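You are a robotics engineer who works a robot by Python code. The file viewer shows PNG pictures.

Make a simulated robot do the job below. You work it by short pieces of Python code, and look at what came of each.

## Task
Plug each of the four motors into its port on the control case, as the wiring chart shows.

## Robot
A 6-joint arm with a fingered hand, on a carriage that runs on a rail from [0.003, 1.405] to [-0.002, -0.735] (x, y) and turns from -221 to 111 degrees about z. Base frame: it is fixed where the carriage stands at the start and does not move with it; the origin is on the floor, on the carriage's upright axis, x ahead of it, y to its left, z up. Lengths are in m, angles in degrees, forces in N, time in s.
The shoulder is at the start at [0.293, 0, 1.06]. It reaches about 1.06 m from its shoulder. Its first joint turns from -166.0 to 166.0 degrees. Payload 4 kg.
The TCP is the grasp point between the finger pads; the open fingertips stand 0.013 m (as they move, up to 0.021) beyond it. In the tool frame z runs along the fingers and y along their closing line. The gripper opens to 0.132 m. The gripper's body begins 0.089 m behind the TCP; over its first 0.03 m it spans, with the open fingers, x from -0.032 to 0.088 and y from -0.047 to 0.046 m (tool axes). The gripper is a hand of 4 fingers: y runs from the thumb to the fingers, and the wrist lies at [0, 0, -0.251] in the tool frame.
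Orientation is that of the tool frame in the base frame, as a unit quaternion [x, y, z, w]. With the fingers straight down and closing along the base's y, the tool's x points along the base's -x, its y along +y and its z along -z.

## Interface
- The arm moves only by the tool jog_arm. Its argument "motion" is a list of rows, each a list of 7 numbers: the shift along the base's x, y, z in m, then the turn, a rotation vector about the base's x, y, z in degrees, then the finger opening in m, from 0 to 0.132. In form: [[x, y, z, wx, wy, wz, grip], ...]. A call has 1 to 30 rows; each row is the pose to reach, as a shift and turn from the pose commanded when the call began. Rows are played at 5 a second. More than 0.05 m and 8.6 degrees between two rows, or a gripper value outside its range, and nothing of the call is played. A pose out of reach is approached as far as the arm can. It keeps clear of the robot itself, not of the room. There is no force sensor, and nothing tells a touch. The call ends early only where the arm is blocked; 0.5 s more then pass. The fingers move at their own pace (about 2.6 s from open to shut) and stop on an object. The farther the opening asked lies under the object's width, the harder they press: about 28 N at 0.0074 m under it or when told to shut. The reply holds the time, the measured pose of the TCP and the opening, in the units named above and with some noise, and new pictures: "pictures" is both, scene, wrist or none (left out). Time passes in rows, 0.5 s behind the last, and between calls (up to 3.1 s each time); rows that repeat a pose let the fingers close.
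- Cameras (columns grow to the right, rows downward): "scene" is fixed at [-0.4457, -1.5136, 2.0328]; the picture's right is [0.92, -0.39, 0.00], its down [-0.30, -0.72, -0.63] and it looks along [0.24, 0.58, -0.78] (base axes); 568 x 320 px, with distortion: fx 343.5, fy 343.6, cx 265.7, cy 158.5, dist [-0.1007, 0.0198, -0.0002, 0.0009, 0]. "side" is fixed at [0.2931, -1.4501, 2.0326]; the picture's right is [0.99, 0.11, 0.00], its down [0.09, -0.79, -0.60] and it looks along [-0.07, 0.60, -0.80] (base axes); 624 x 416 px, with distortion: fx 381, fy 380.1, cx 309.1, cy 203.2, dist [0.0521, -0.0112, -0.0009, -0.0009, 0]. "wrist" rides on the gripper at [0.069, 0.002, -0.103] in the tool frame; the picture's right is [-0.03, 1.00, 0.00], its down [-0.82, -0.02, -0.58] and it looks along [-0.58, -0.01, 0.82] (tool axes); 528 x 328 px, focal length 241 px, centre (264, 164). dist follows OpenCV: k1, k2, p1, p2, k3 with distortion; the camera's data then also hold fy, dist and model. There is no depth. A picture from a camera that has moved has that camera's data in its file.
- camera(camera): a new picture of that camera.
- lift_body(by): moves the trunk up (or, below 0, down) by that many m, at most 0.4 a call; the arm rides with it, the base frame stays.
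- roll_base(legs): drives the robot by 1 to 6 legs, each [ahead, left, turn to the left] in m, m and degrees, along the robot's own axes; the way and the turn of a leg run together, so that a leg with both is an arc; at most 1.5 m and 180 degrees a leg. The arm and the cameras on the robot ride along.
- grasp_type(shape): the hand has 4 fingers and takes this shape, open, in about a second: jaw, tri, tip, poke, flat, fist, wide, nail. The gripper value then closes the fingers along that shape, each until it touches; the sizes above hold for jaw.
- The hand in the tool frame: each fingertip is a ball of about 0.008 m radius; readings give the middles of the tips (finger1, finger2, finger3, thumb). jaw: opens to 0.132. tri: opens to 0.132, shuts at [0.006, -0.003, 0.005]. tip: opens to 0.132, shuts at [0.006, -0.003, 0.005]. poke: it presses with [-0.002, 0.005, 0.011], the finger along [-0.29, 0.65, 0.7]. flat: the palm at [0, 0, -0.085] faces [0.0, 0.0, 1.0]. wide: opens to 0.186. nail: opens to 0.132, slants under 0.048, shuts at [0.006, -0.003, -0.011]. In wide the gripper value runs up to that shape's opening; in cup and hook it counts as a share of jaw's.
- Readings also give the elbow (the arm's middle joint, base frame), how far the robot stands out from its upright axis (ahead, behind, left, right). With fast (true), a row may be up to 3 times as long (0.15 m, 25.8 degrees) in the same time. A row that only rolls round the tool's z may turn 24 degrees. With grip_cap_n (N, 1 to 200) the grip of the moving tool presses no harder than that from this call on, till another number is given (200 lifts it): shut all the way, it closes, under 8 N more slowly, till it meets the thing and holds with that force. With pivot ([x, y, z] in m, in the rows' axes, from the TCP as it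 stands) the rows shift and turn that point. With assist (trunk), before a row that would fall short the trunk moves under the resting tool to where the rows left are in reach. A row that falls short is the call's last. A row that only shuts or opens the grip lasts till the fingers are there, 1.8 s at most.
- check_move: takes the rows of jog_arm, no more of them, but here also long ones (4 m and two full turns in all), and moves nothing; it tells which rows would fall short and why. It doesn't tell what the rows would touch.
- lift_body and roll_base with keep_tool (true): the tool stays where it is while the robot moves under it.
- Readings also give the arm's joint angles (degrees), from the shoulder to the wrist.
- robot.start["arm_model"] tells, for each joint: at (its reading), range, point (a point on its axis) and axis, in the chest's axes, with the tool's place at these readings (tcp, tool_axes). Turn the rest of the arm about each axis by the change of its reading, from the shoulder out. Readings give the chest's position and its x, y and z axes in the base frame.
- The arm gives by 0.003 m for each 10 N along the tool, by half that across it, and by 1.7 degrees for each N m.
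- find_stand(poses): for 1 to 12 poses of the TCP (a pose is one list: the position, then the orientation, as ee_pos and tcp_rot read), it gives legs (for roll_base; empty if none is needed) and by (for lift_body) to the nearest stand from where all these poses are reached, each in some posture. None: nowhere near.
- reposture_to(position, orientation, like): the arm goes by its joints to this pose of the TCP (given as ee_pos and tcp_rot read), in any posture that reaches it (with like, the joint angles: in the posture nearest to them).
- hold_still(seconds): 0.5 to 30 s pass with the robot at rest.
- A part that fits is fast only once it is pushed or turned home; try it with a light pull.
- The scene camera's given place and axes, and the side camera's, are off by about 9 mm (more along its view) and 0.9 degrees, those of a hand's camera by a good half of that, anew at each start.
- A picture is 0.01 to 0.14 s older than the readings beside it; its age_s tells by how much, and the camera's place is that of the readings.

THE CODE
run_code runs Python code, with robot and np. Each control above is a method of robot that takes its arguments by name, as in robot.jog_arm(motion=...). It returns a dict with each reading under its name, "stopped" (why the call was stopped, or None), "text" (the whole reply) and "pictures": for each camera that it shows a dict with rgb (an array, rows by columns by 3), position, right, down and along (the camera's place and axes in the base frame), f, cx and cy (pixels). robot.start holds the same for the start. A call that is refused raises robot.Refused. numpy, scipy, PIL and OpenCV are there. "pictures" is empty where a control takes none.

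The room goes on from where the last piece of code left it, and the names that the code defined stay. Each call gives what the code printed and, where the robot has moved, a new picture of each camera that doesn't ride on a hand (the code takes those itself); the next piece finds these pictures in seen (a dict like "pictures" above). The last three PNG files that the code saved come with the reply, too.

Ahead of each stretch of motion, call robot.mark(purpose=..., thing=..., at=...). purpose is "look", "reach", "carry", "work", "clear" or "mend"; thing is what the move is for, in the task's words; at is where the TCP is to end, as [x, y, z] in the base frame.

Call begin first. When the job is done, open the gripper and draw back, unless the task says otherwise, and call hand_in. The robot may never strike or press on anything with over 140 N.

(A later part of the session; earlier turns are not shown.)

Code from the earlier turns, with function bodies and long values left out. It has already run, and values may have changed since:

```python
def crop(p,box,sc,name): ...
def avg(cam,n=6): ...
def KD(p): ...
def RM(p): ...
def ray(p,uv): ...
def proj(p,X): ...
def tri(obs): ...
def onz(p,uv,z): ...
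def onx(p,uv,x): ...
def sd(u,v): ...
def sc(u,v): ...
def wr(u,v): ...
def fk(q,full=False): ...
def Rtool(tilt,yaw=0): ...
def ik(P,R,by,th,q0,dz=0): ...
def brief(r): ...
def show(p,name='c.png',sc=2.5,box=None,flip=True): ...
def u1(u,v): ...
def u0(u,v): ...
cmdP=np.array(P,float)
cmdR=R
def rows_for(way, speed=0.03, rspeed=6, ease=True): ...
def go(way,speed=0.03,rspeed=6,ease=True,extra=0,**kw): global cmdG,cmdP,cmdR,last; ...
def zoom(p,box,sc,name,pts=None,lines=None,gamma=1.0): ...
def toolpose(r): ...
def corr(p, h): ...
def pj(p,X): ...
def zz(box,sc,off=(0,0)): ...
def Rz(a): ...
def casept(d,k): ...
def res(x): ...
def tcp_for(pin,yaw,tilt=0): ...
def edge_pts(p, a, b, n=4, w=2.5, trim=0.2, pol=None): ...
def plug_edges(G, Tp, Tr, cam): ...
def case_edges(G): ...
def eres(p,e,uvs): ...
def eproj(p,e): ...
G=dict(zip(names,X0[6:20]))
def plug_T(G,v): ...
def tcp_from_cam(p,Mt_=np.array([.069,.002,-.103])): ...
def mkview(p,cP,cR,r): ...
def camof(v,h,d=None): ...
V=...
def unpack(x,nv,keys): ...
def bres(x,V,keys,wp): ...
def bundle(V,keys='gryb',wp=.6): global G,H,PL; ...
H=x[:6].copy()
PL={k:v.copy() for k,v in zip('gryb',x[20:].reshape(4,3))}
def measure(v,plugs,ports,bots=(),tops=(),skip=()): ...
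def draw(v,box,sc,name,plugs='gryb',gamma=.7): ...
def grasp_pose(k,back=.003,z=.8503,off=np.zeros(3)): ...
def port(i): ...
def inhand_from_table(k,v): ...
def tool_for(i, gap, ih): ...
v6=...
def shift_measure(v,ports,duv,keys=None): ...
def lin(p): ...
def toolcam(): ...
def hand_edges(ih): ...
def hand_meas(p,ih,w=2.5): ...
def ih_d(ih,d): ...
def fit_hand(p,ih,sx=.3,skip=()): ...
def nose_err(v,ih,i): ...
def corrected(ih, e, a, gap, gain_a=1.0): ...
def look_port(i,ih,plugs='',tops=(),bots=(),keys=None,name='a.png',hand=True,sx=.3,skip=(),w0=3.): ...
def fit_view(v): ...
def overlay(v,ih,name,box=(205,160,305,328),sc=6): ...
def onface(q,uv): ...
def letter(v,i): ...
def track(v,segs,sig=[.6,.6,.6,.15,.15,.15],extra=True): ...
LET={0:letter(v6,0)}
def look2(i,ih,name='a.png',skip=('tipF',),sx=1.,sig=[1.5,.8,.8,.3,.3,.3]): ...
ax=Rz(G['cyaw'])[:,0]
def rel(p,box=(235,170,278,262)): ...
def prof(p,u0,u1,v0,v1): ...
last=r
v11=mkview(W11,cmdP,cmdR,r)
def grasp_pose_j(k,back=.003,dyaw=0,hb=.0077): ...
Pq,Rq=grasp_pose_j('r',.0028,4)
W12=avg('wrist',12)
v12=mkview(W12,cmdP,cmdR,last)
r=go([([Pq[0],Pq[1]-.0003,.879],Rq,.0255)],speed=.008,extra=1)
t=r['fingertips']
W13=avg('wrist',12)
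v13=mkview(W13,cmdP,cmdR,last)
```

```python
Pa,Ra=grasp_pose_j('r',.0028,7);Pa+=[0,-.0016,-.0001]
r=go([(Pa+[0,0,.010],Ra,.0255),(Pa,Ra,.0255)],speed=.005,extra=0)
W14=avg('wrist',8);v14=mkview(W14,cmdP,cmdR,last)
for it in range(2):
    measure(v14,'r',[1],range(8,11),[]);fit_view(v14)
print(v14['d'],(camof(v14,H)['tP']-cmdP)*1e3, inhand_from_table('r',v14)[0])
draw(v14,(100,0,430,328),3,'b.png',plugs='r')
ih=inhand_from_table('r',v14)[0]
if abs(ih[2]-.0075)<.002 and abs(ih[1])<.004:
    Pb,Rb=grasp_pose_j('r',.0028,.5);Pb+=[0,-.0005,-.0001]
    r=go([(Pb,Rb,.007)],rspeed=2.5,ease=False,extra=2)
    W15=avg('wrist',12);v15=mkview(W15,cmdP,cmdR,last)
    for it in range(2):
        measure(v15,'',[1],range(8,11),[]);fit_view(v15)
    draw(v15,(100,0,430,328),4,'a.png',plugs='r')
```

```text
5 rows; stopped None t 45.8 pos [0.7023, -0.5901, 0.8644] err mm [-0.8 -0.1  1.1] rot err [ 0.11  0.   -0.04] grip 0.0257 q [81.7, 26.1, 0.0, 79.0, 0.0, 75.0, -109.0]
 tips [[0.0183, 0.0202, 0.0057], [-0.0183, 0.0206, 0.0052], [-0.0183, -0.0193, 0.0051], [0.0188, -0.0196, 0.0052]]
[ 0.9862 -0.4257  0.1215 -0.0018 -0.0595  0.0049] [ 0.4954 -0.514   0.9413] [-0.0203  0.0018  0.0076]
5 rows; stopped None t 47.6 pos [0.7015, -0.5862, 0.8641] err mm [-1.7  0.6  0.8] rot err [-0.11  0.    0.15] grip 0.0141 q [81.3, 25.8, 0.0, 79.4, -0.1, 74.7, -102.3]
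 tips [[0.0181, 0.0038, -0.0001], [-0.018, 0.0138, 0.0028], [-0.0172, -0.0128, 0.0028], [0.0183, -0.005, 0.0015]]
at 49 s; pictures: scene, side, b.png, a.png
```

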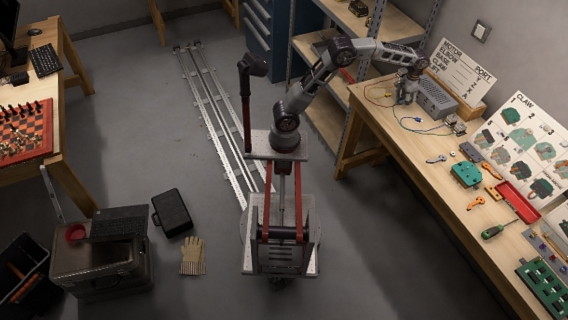

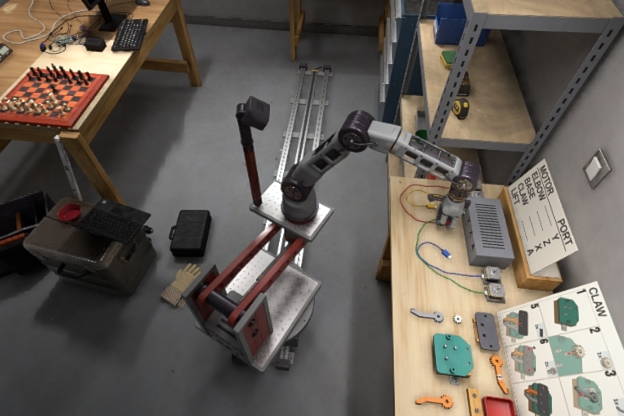

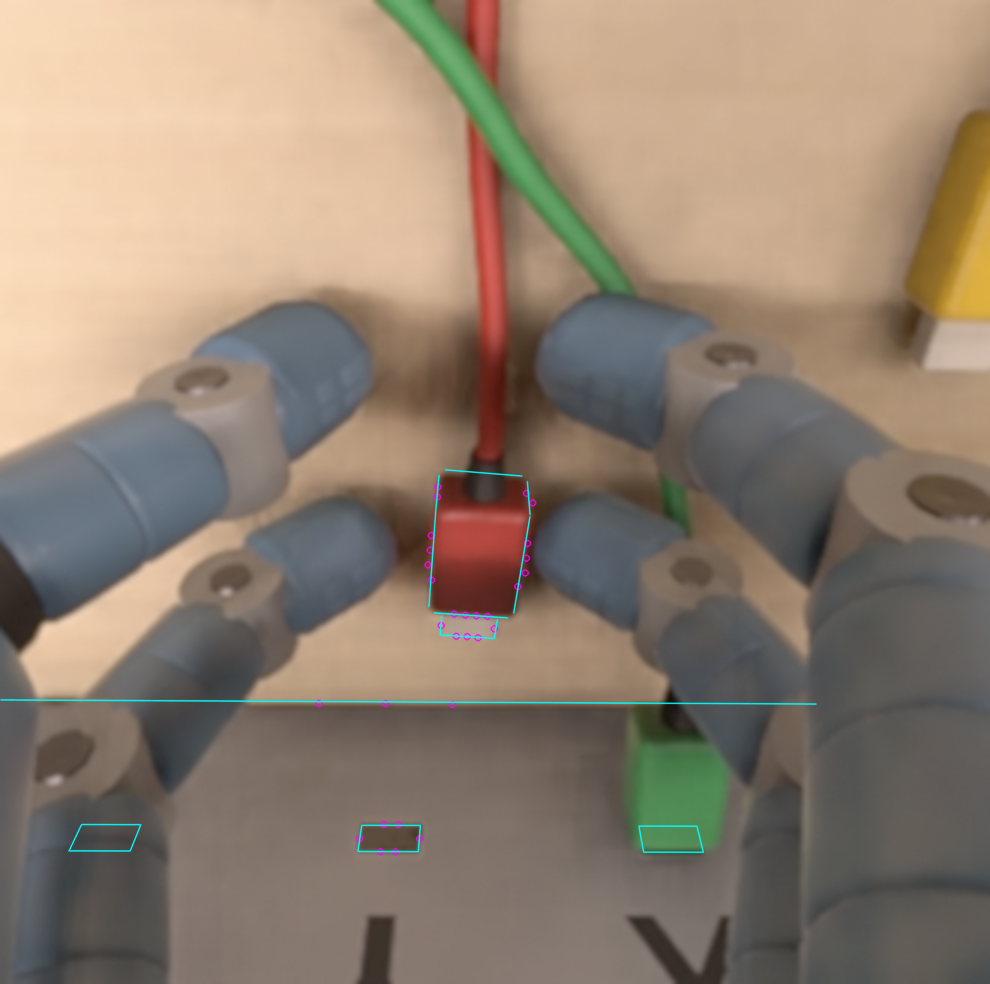

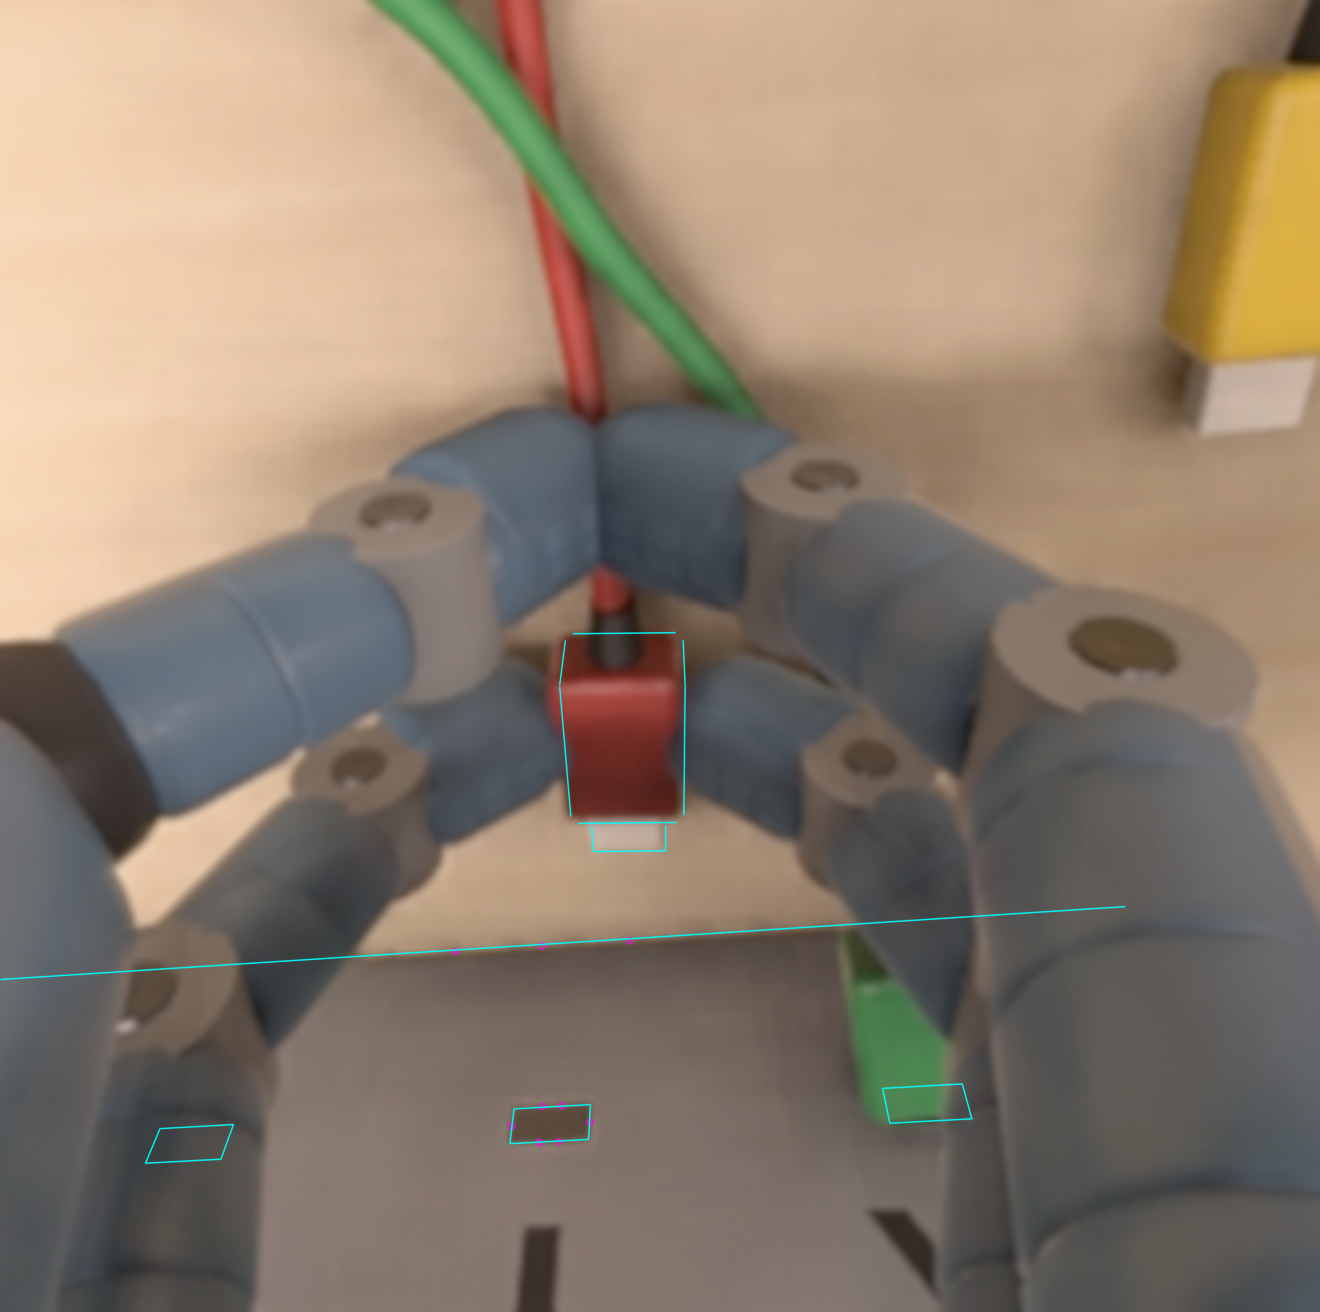

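```python
IH=inhand_from_table('r',v15);print(IH[0]);IH=fit_hand(W15,IH,sx=.8)
Pi,Ri=tool_for(2,.008,IH);Pi-=[0,.0002,.0009];print(Pi,Ri.as_euler('zyx',degrees=True))
robot.mark(purpose='carry',thing='plug of the BASE motor (red), to port Z',at=[float(a) for a in Pi])
p0=cmdP.copy();R0=cmdR
r=go([(p0+[0,-.002,.012],R0,.007)],speed=.007,ease=False)
w=avg('wrist',8);t=r['fingertips'];held=t[1][1]-t[2][1]>.025;print('held',held)
IHl=fit_hand(w,IH,sx=.5);vl=mkview(w,cmdP,cmdR,last);overlay(vl,IHl,'b.png',(220,140,295,230),8);show(w,flip=False)
```

```text
[-0.0209  0.0003  0.0078]
in-hand change (mm, deg; +pitch = nose down) [-0.11 -0.92 -0.53  0.07  0.54  0.82] rms 0.36 ['tipF', 'tipL', 'tipR', 'front', 'sideL', 'rearL', 'sideR', 'rearR', 'rtop']
[ 0.7254 -0.6593  0.8904] [-179.3438    0.5607  179.8537]
2 rows; stopped None t 50.3 pos [0.7037, -0.5894, 0.8747] err mm [ 0.5 -0.6 -0.6] rot err [-0.23  0.01 -0.08] grip 0.0079 q [81.5, 25.7, 0.0, 77.9, -0.2, 76.3, -102.3]
 tips [[0.0174, 0.0092, 0.0046], [-0.0179, 0.0153, 0.0059], [-0.018, -0.0148, 0.0056], [0.0183, -0.0097, 0.0053]]
held True
in-hand change (mm, deg; +pitch = nose down) [-0.13 -0.09 -2.06 -0.19 -3.04 -0.45] rms 0.65 ['tipF', 'tipL', 'tipR', 'front', 'sideL', 'rearL', 'sideR', 'rtop']
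at 51 s; pictures: scene, side, b.png, c.png
```

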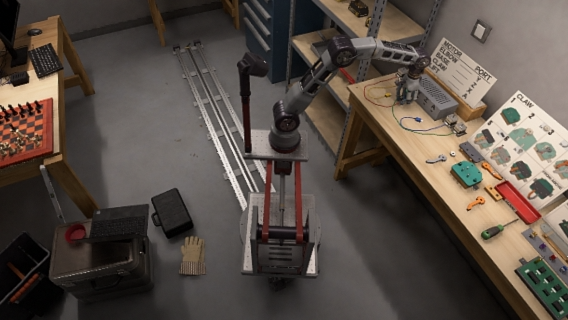

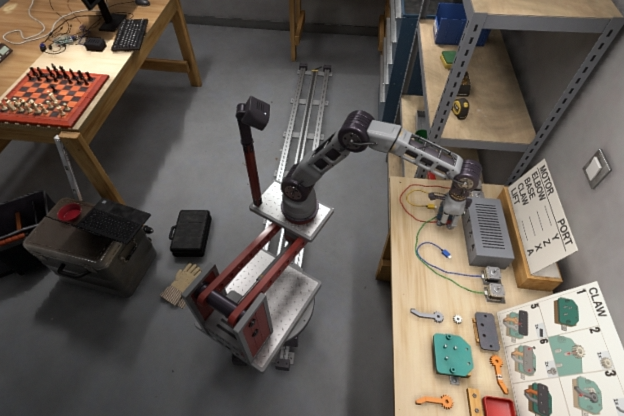

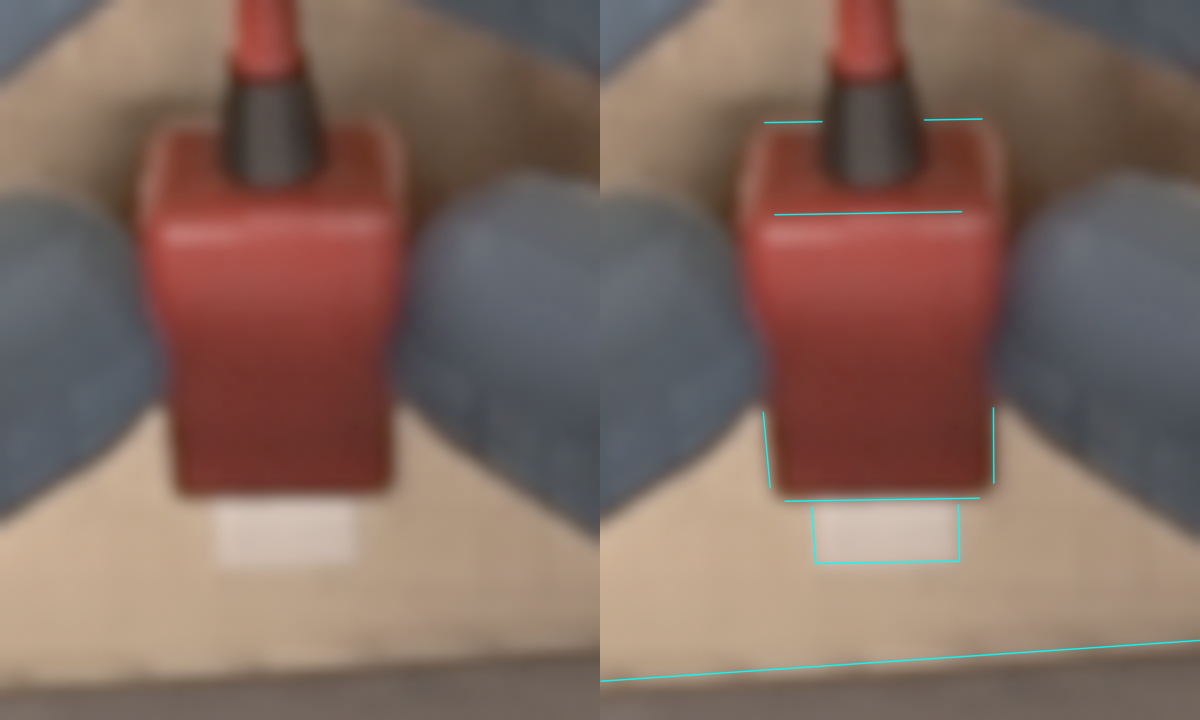

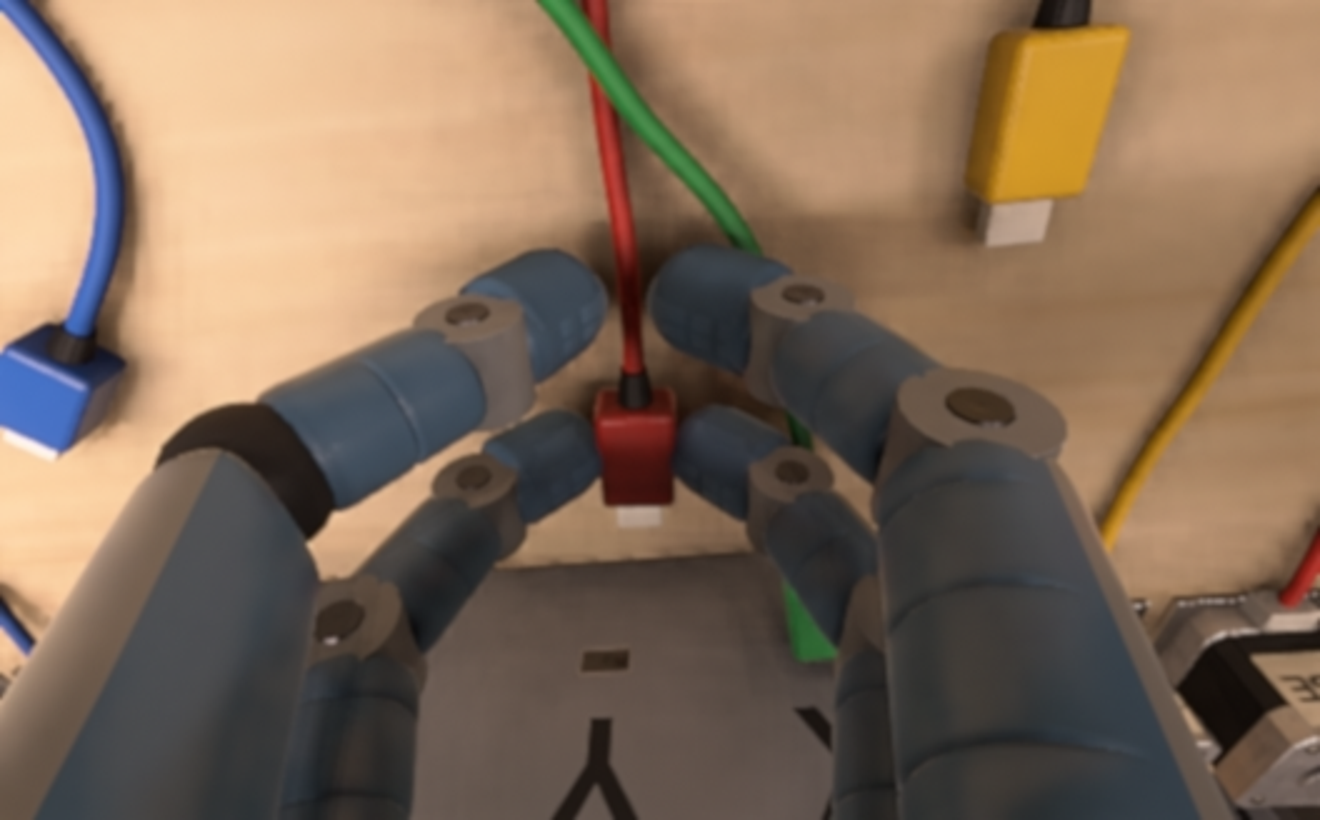

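```python
IHm=ih_d(IHl,np.array([0,0,0,0,.7,0]))
Pi,Ri=tool_for(2,.008,IHm);Pi-=[0,.0002,.0007];print(Pi,Ri.as_euler('zyx',degrees=True))
p0=cmdP.copy()
r=go([([p0[0]+.002,p0[1]-.02,Pi[2]-.004],cmdR,.007),([p0[0]+.008,Pi[1]+.012,Pi[2]],Ri,.007),([Pi[0]-.006,Pi[1]+.001,Pi[2]],Ri,.007),(Pi,Ri,.007)],speed=.014,extra=1)
v16,IHr=look_port(2,IHl,'',range(4,9),(),sx=.3);e,a=nose_err(v16,IHr,2);show(v16['img'],flip=False)
print((camof(v16,H)['tP']-cmdP)*1e3)
```

```text
[ 0.7259 -0.6594  0.8935] [-179.7992   -1.7798 -179.9502]
9 rows; stopped None t 53.1 pos [0.7276, -0.6595, 0.8928] err mm [ 1.7 -0.1 -0.7] rot err [ 0.07 -0.18  0.08] grip 0.0086 q [86.8, 34.0, 0.0, 61.5, -0.5, 86.0, -112.3]
 tips [[0.0178, 0.0114, 0.0048], [-0.0183, 0.0132, 0.0058], [-0.0182, -0.0143, 0.0058], [0.0187, -0.0118, 0.005]]
view d [-0.04 -0.28  0.13 -0.01 -0.02 -0.01] [('top', 5), ('top', 6), ('top', 7), ('top', 8), ('p', 2, 'h', 1), ('p', 2, 'v', 1), ('p', 2, 'v', -1)]
in-hand change (mm, deg; +pitch = nose down) [ 0.03 -0.01  0.7  -0.23 -1.72 -0.92] rms 0.82 ['tipF', 'tipL', 'tipR', 'front', 'sideL', 'rearL', 'sideR', 'rearR', 'rtop']
nose - port (mm) [-7.37 -0.97  0.94] angles [-0.21 -2.52 -0.87]
[ 0.5991 -0.47   -0.0444]
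at 53 s; pictures: scene, side, a.png, c.png
```

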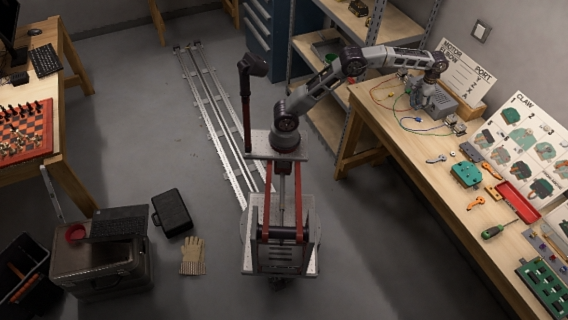

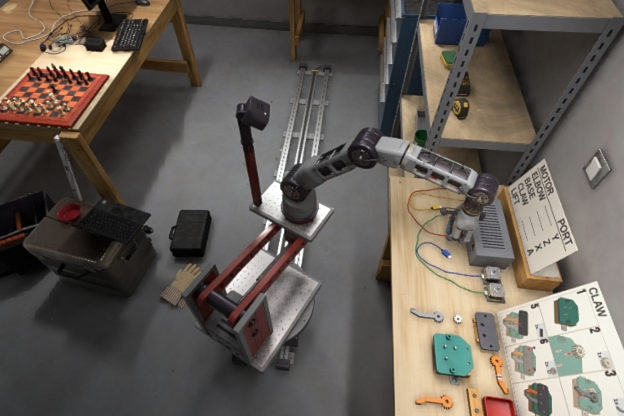

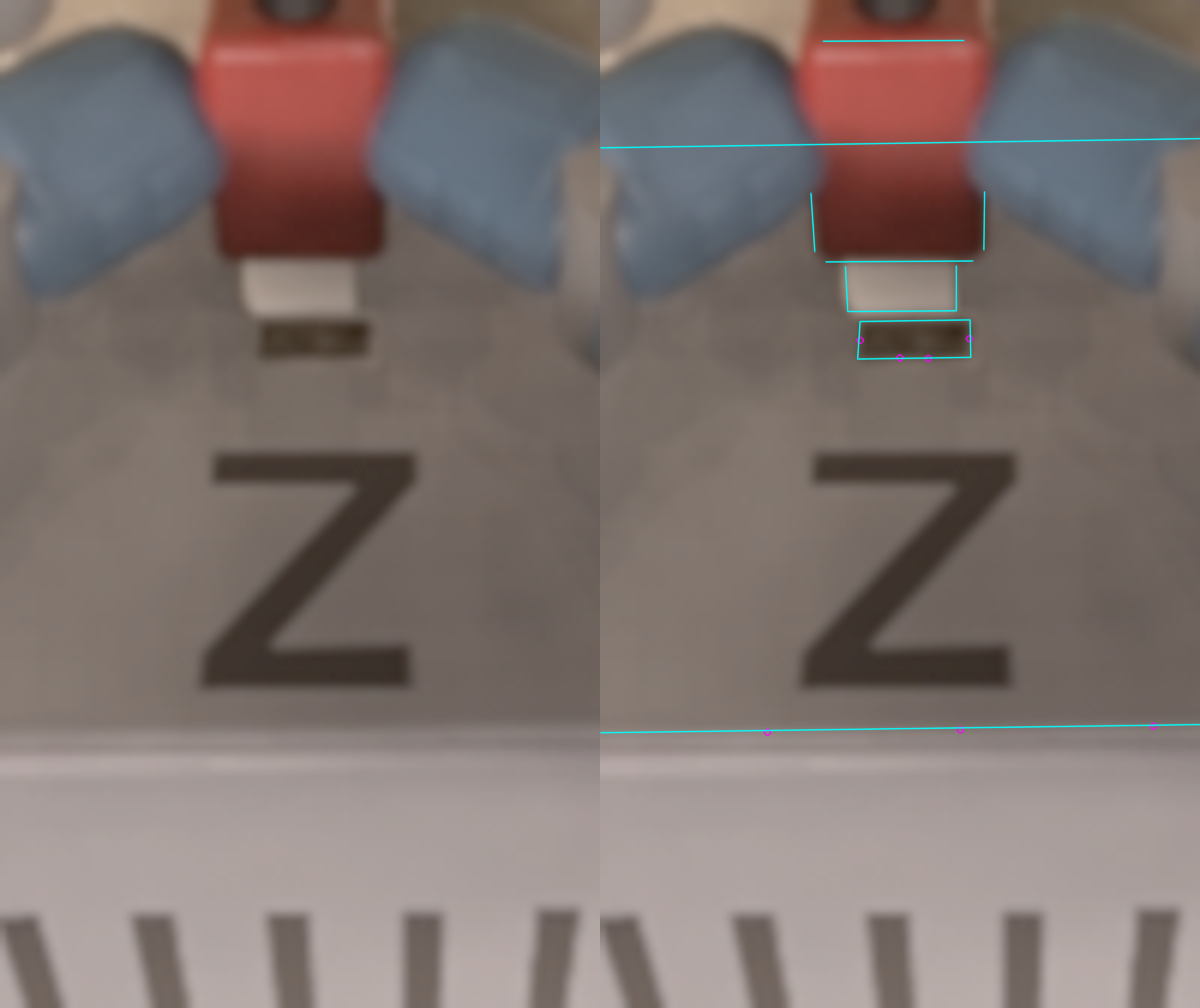

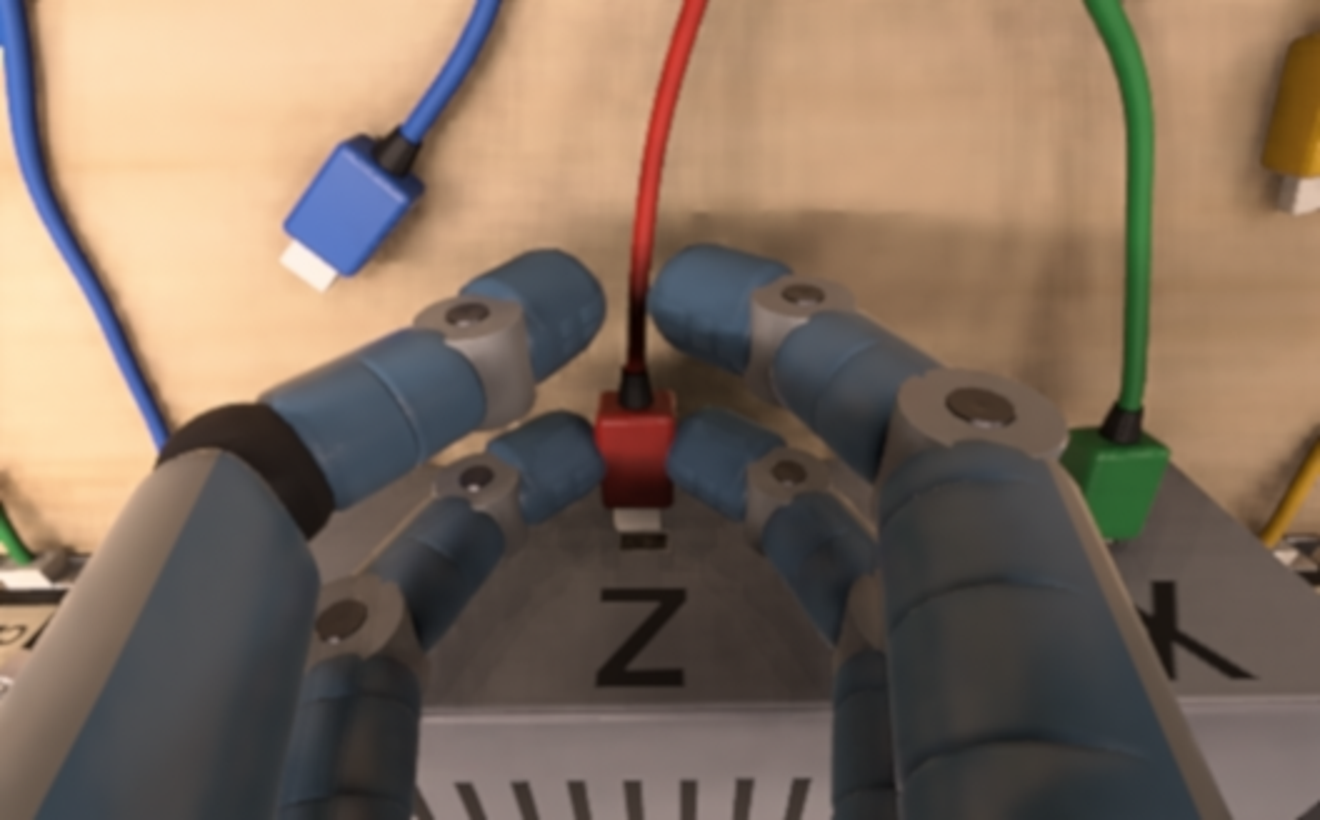

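```python
LET[2]=letter(v16,2);print(len(LET[2]))
def seated_lines(q,i,out=0):
    Rc=Rz(G['cyaw']);c=port(i)-Rc[:,0]*(G['L']/2*1e-3+out)
    return [eproj(q,e) for k,e in plug_edges(G,c,Rc,q['position']).items() if e[4] and k[0]=='b']
q=camof(v16,H);zoom(v16['img'],(410,145,485,235),10,'b.png',lines=seated_lines(q,0),gamma=.6)
Pn,Rn=corrected(IHr,e-[0,0,.00015],a*[0,.4,.7],.002)
robot.mark(purpose='work',thing='plug of the BASE motor (red), into port Z',at=[float(Pn[0]+.011),float(Pn[1]),float(Pn[2])])
r=go([(Pn,Rn,.007)],speed=.003,extra=1)
def look2(i,ih,name='a.png',skip=('tipF',),sx=1.,sig=[1.5,.8,.8,.3,.3,.3],box=(220,145,295,260)):
    p=avg('wrist',12);v=mkview(p,cmdP,cmdR,last);track(v,LET[i],sig,extra=False)
    ih=fit_hand(p,ih,sx,skip);e,a=nose_err(v,ih,i);overlay(v,ih,name,box,8);return v,ih,e,a
v17,IH17,e,a=look2(2,IHr,skip=(),sx=.2,sig=[.6,.6,.6,.15,.15,.15])
```

```text
8
4 rows; stopped None t 54.8 pos [0.7309, -0.6578, 0.8934] err mm [-0.6  1.1 -0. ] rot err [-0.04 -0.04 -0.06] grip 0.0086 q [86.3, 35.5, 0.0, 58.7, -1.0, 88.3, -112.3]
 tips [[0.0178, 0.0114, 0.0048], [-0.0183, 0.0132, 0.0058], [-0.0182, -0.0143, 0.0058], [0.0187, -0.0118, 0.005]]
track d [ 0.43  0.22  0.43  0.05  0.04 -0.01] n 8 rms 0.63 tool-cmd mm [0.22 0.5  0.79]
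in-hand change (mm, deg; +pitch = nose down) [-0.02  0.1   0.14 -0.11  0.24  0.5 ] rms 2.08 ['tipF', 'tipL', 'tipR', 'front', 'sideL', 'rearL', 'sideR', 'rtop']
nose - port (mm) [-2.43  1.19  0.93] angles [-0.27 -1.15  0.15]
at 55 s; pictures: scene, side, b.png, a.png
```

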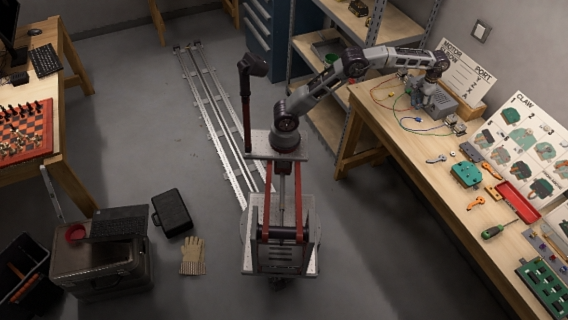

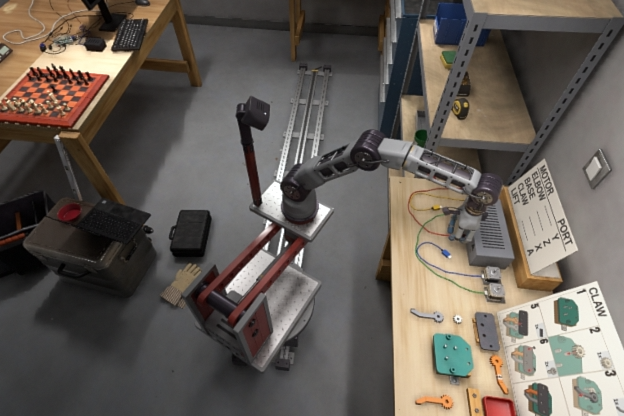

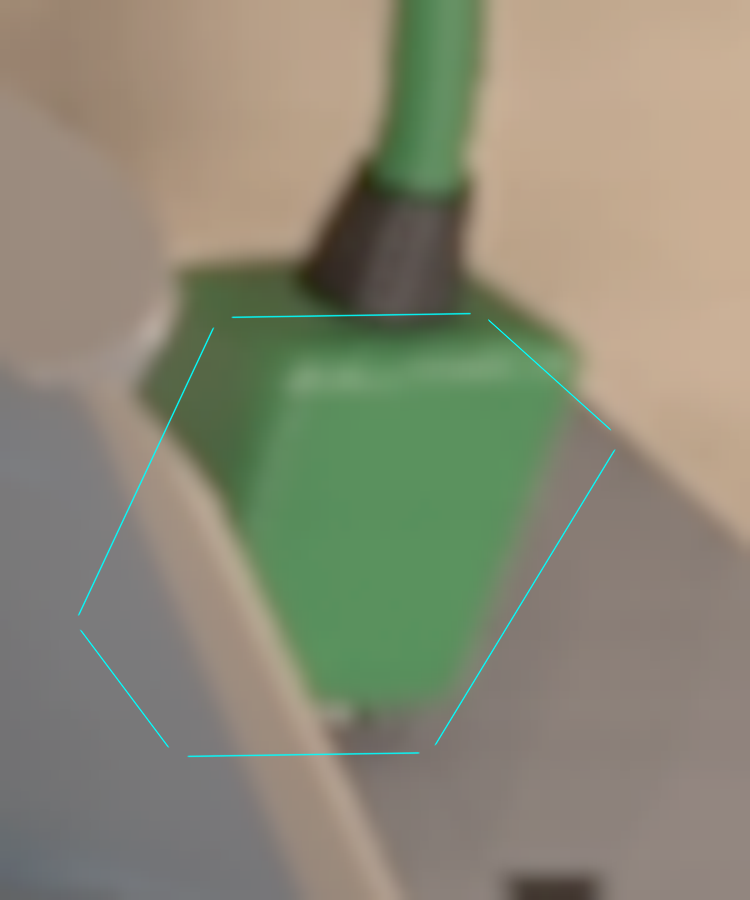

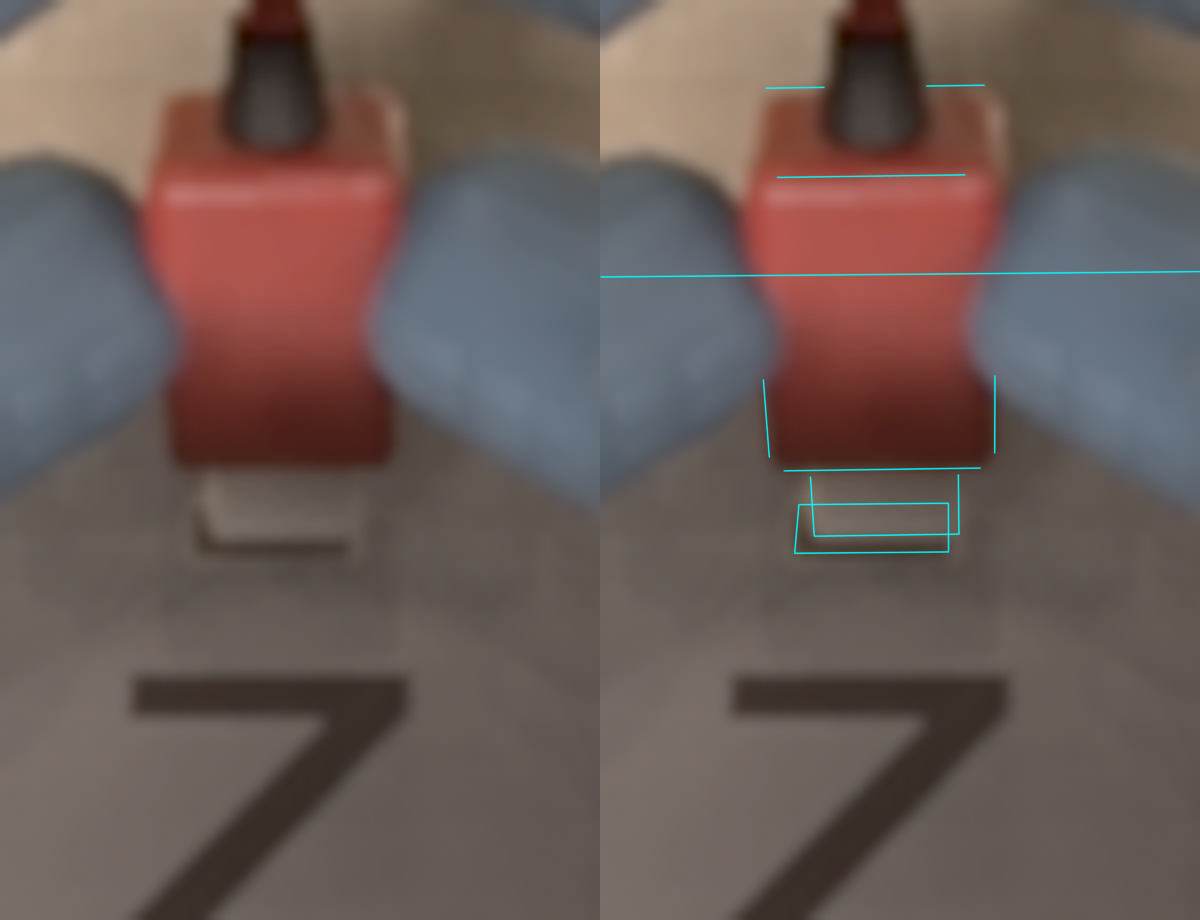

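```python
e=np.array([-2.43,1.08,.75])*1e-3
Pa,Ra=corrected(IHr,e,a*0,.0014);Pb,Rb=corrected(IHr,e,a*0,-.003)
r=go([(Pa,Ra,.007)],speed=.0008,ease=False,extra=1)
v18,IH18,e,a=look2(2,IHr,name='b.png',skip=('tipL','tipR','tipF'),sx=.2,sig=[.6,.6,.6,.15,.15,.15])
e,a=nose_err(v18,IHr,2)
if abs(e[1])<.0005 and abs(e[2]-.00015)<.0005:
    r=go([(Pb,Rb,.007)],speed=.0015,ease=False)
    v19,IH19,e,a=look2(2,IHr,skip=('tipL','tipR','tipF'))
```

```text
4 rows; stopped None t 56.0 pos [0.732, -0.6595, 0.8914] err mm [-0.5  0.5 -1.3] rot err [-0.04 -0.15 -0.06] grip 0.0087 q [86.4, 35.7, 0.0, 58.6, -1.0, 88.2, -112.4]
 tips [[0.0178, 0.0114, 0.0048], [-0.018, 0.0132, 0.0051], [-0.0183, -0.0123, 0.0063], [0.0187, -0.0118, 0.005]]
track d [-0.1  -0.13  0.41  0.07  0.04 -0.03] n 8 rms 0.45 tool-cmd mm [-0.22  0.31  0.3 ]
in-hand change (mm, deg; +pitch = nose down) [ 0.02  0.04  0.61 -0.09 -0.29  0.8 ] rms 0.39 ['front', 'sideL', 'rearL', 'sideR', 'rearR', 'rtop']
nose - port (mm) [-1.82 -0.04  0.36] angles [-0.24 -1.67  0.42]
nose - port (mm) [-1.82 -0.38 -0.35] angles [-0.14 -1.38 -0.38]
at 56 s; pictures: scene, side, b.png
```

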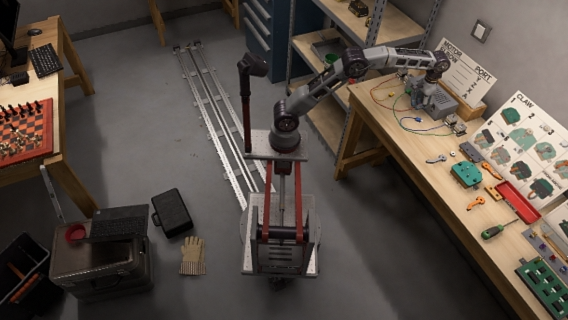

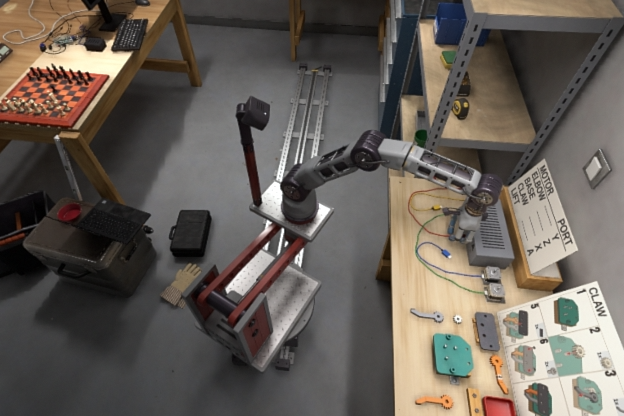

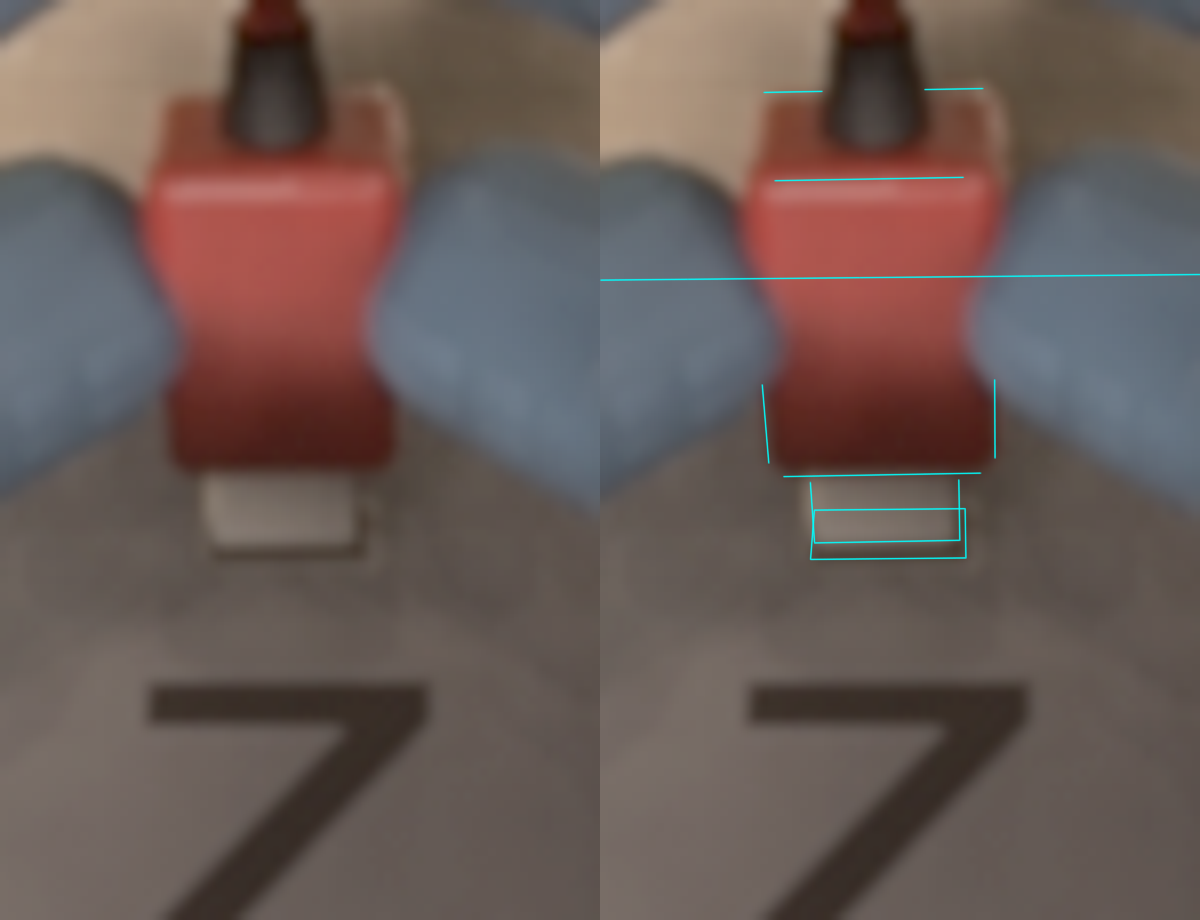

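```python
IHr=IH18
Pb,Rb=corrected(IHr,np.array([-1.82,-.3,.15])*1e-3,a*0,-.003)
r=go([(cmdP+[.001,.0003,-.00015],Rb,.007),(Pb,Rb,.007)],speed=.0015,ease=False)
v19,IH19,e,a=look2(2,IHr,name='b.png',skip=('tipL','tipR','tipF'))
if e[0]>.002:
    r=go([(cmdP+ax*(.0085-e[0]+.003),cmdR,.007)],speed=.002,extra=1)
    v20,IH20,e,a=look2(2,IH19,skip=('tipF','tipL','tipR'),sx=2,sig=[2.5,.8,.8,.3,.6,.3]);show(v20['img'],flip=False)
```

```text
4 rows; stopped None t 57.2 pos [0.7355, -0.6595, 0.8921] err mm [-1.8  0.2 -0.4] rot err [-0.04  0.19  0.05] grip 0.0087 q [86.2, 36.4, 0.0, 57.4, -1.1, 88.9, -112.2]
 tips [[0.0178, 0.0114, 0.0048], [-0.018, 0.0132, 0.0051], [-0.0183, -0.0123, 0.0063], [0.0187, -0.0118, 0.005]]
track d [ 0.08  0.52 -0.26  0.06  0.07 -0.08] n 8 rms 0.5 tool-cmd mm [-1.03  0.73  0.44]
in-hand change (mm, deg; +pitch = nose down) [-0.31  0.06 -0.18 -0.09 -0.49  0.6 ] rms 0.44 ['rearL', 'sideR', 'rtop']
nose - port (mm) [1.85 0.92 0.23] angles [-0.37 -2.    0.98]
at 57 s; pictures: scene, side, b.png
```

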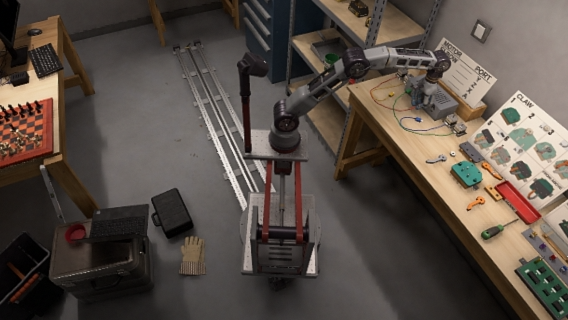

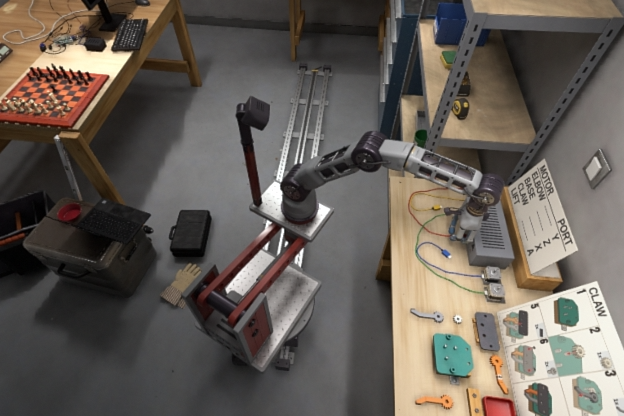

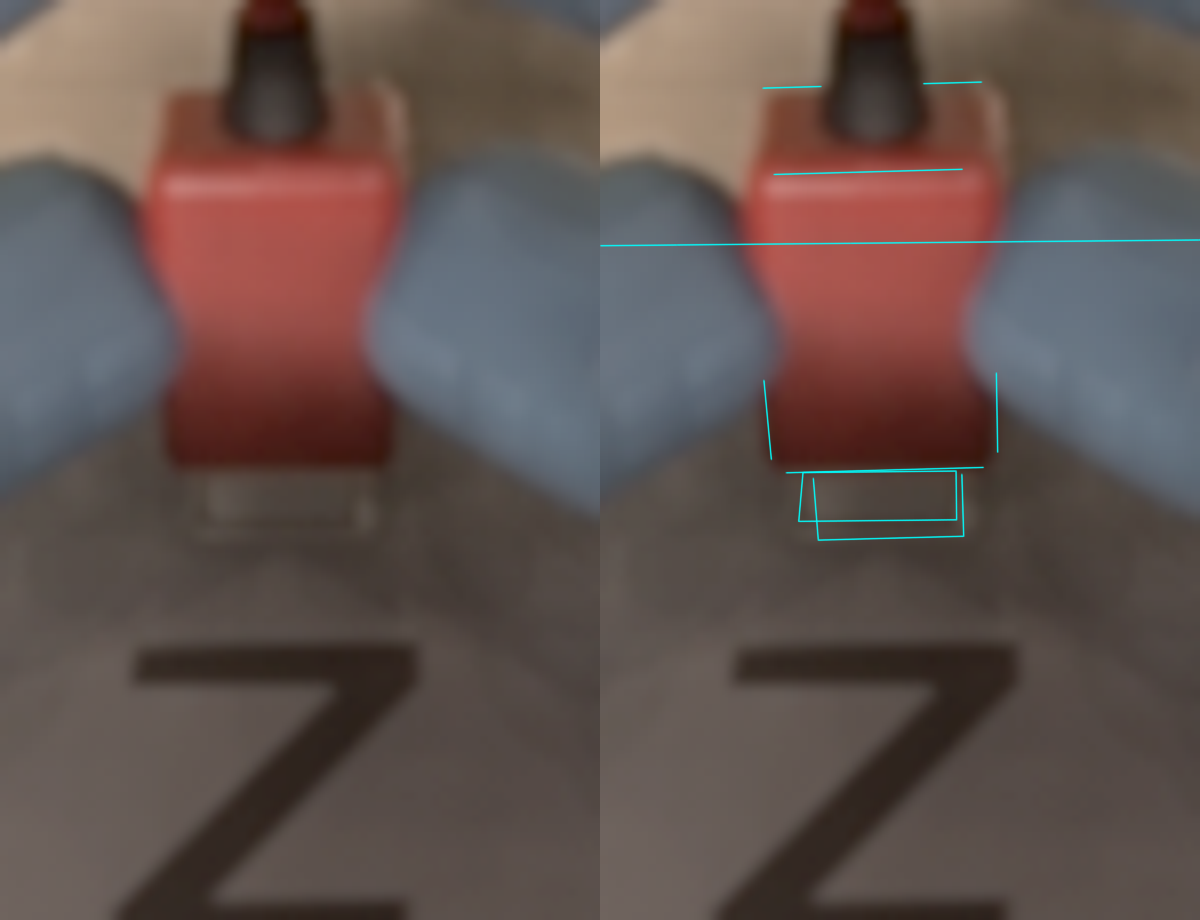

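```python
r=go([(cmdP+ax*.003+[0,-.0003,0],cmdR,.007),(cmdP+ax*.0088+[0,-.0003,0],cmdR,.007)],speed=.002,extra=1)
v20,IH20,e,a=look2(2,IHr,skip=('tipF','tipL','tipR'),sx=2,sig=[2.5,.8,.8,.3,.6,.3]);show(v20['img'],flip=False)
```

```text
7 rows; stopped None t 59.1 pos [0.7428, -0.6588, 0.8941] err mm [-3.3  1.3  1.6] rot err [-0.05  0.3  -0.06] grip 0.0087 q [86.0, 37.7, 0.0, 55.0, -1.1, 90.0, -112.0]
 tips [[0.0178, 0.0114, 0.0048], [-0.018, 0.0132, 0.0051], [-0.018, -0.0132, 0.0057], [0.0187, -0.0118, 0.005]]
track d [-1.25  0.24  0.12  0.2   0.38 -0.06] n 8 rms 0.92 tool-cmd mm [-3.15  0.75  1.04]
in-hand change (mm, deg; +pitch = nose down) [-0.6   0.08 -0.07 -0.09  0.24  0.58] rms 0.51 ['rearL', 'sideR', 'rtop']
nose - port (mm) [8.18 0.66 0.4 ] angles [-0.21 -0.9   0.94]
at 59 s; pictures: scene, side, a.png, c.png
```

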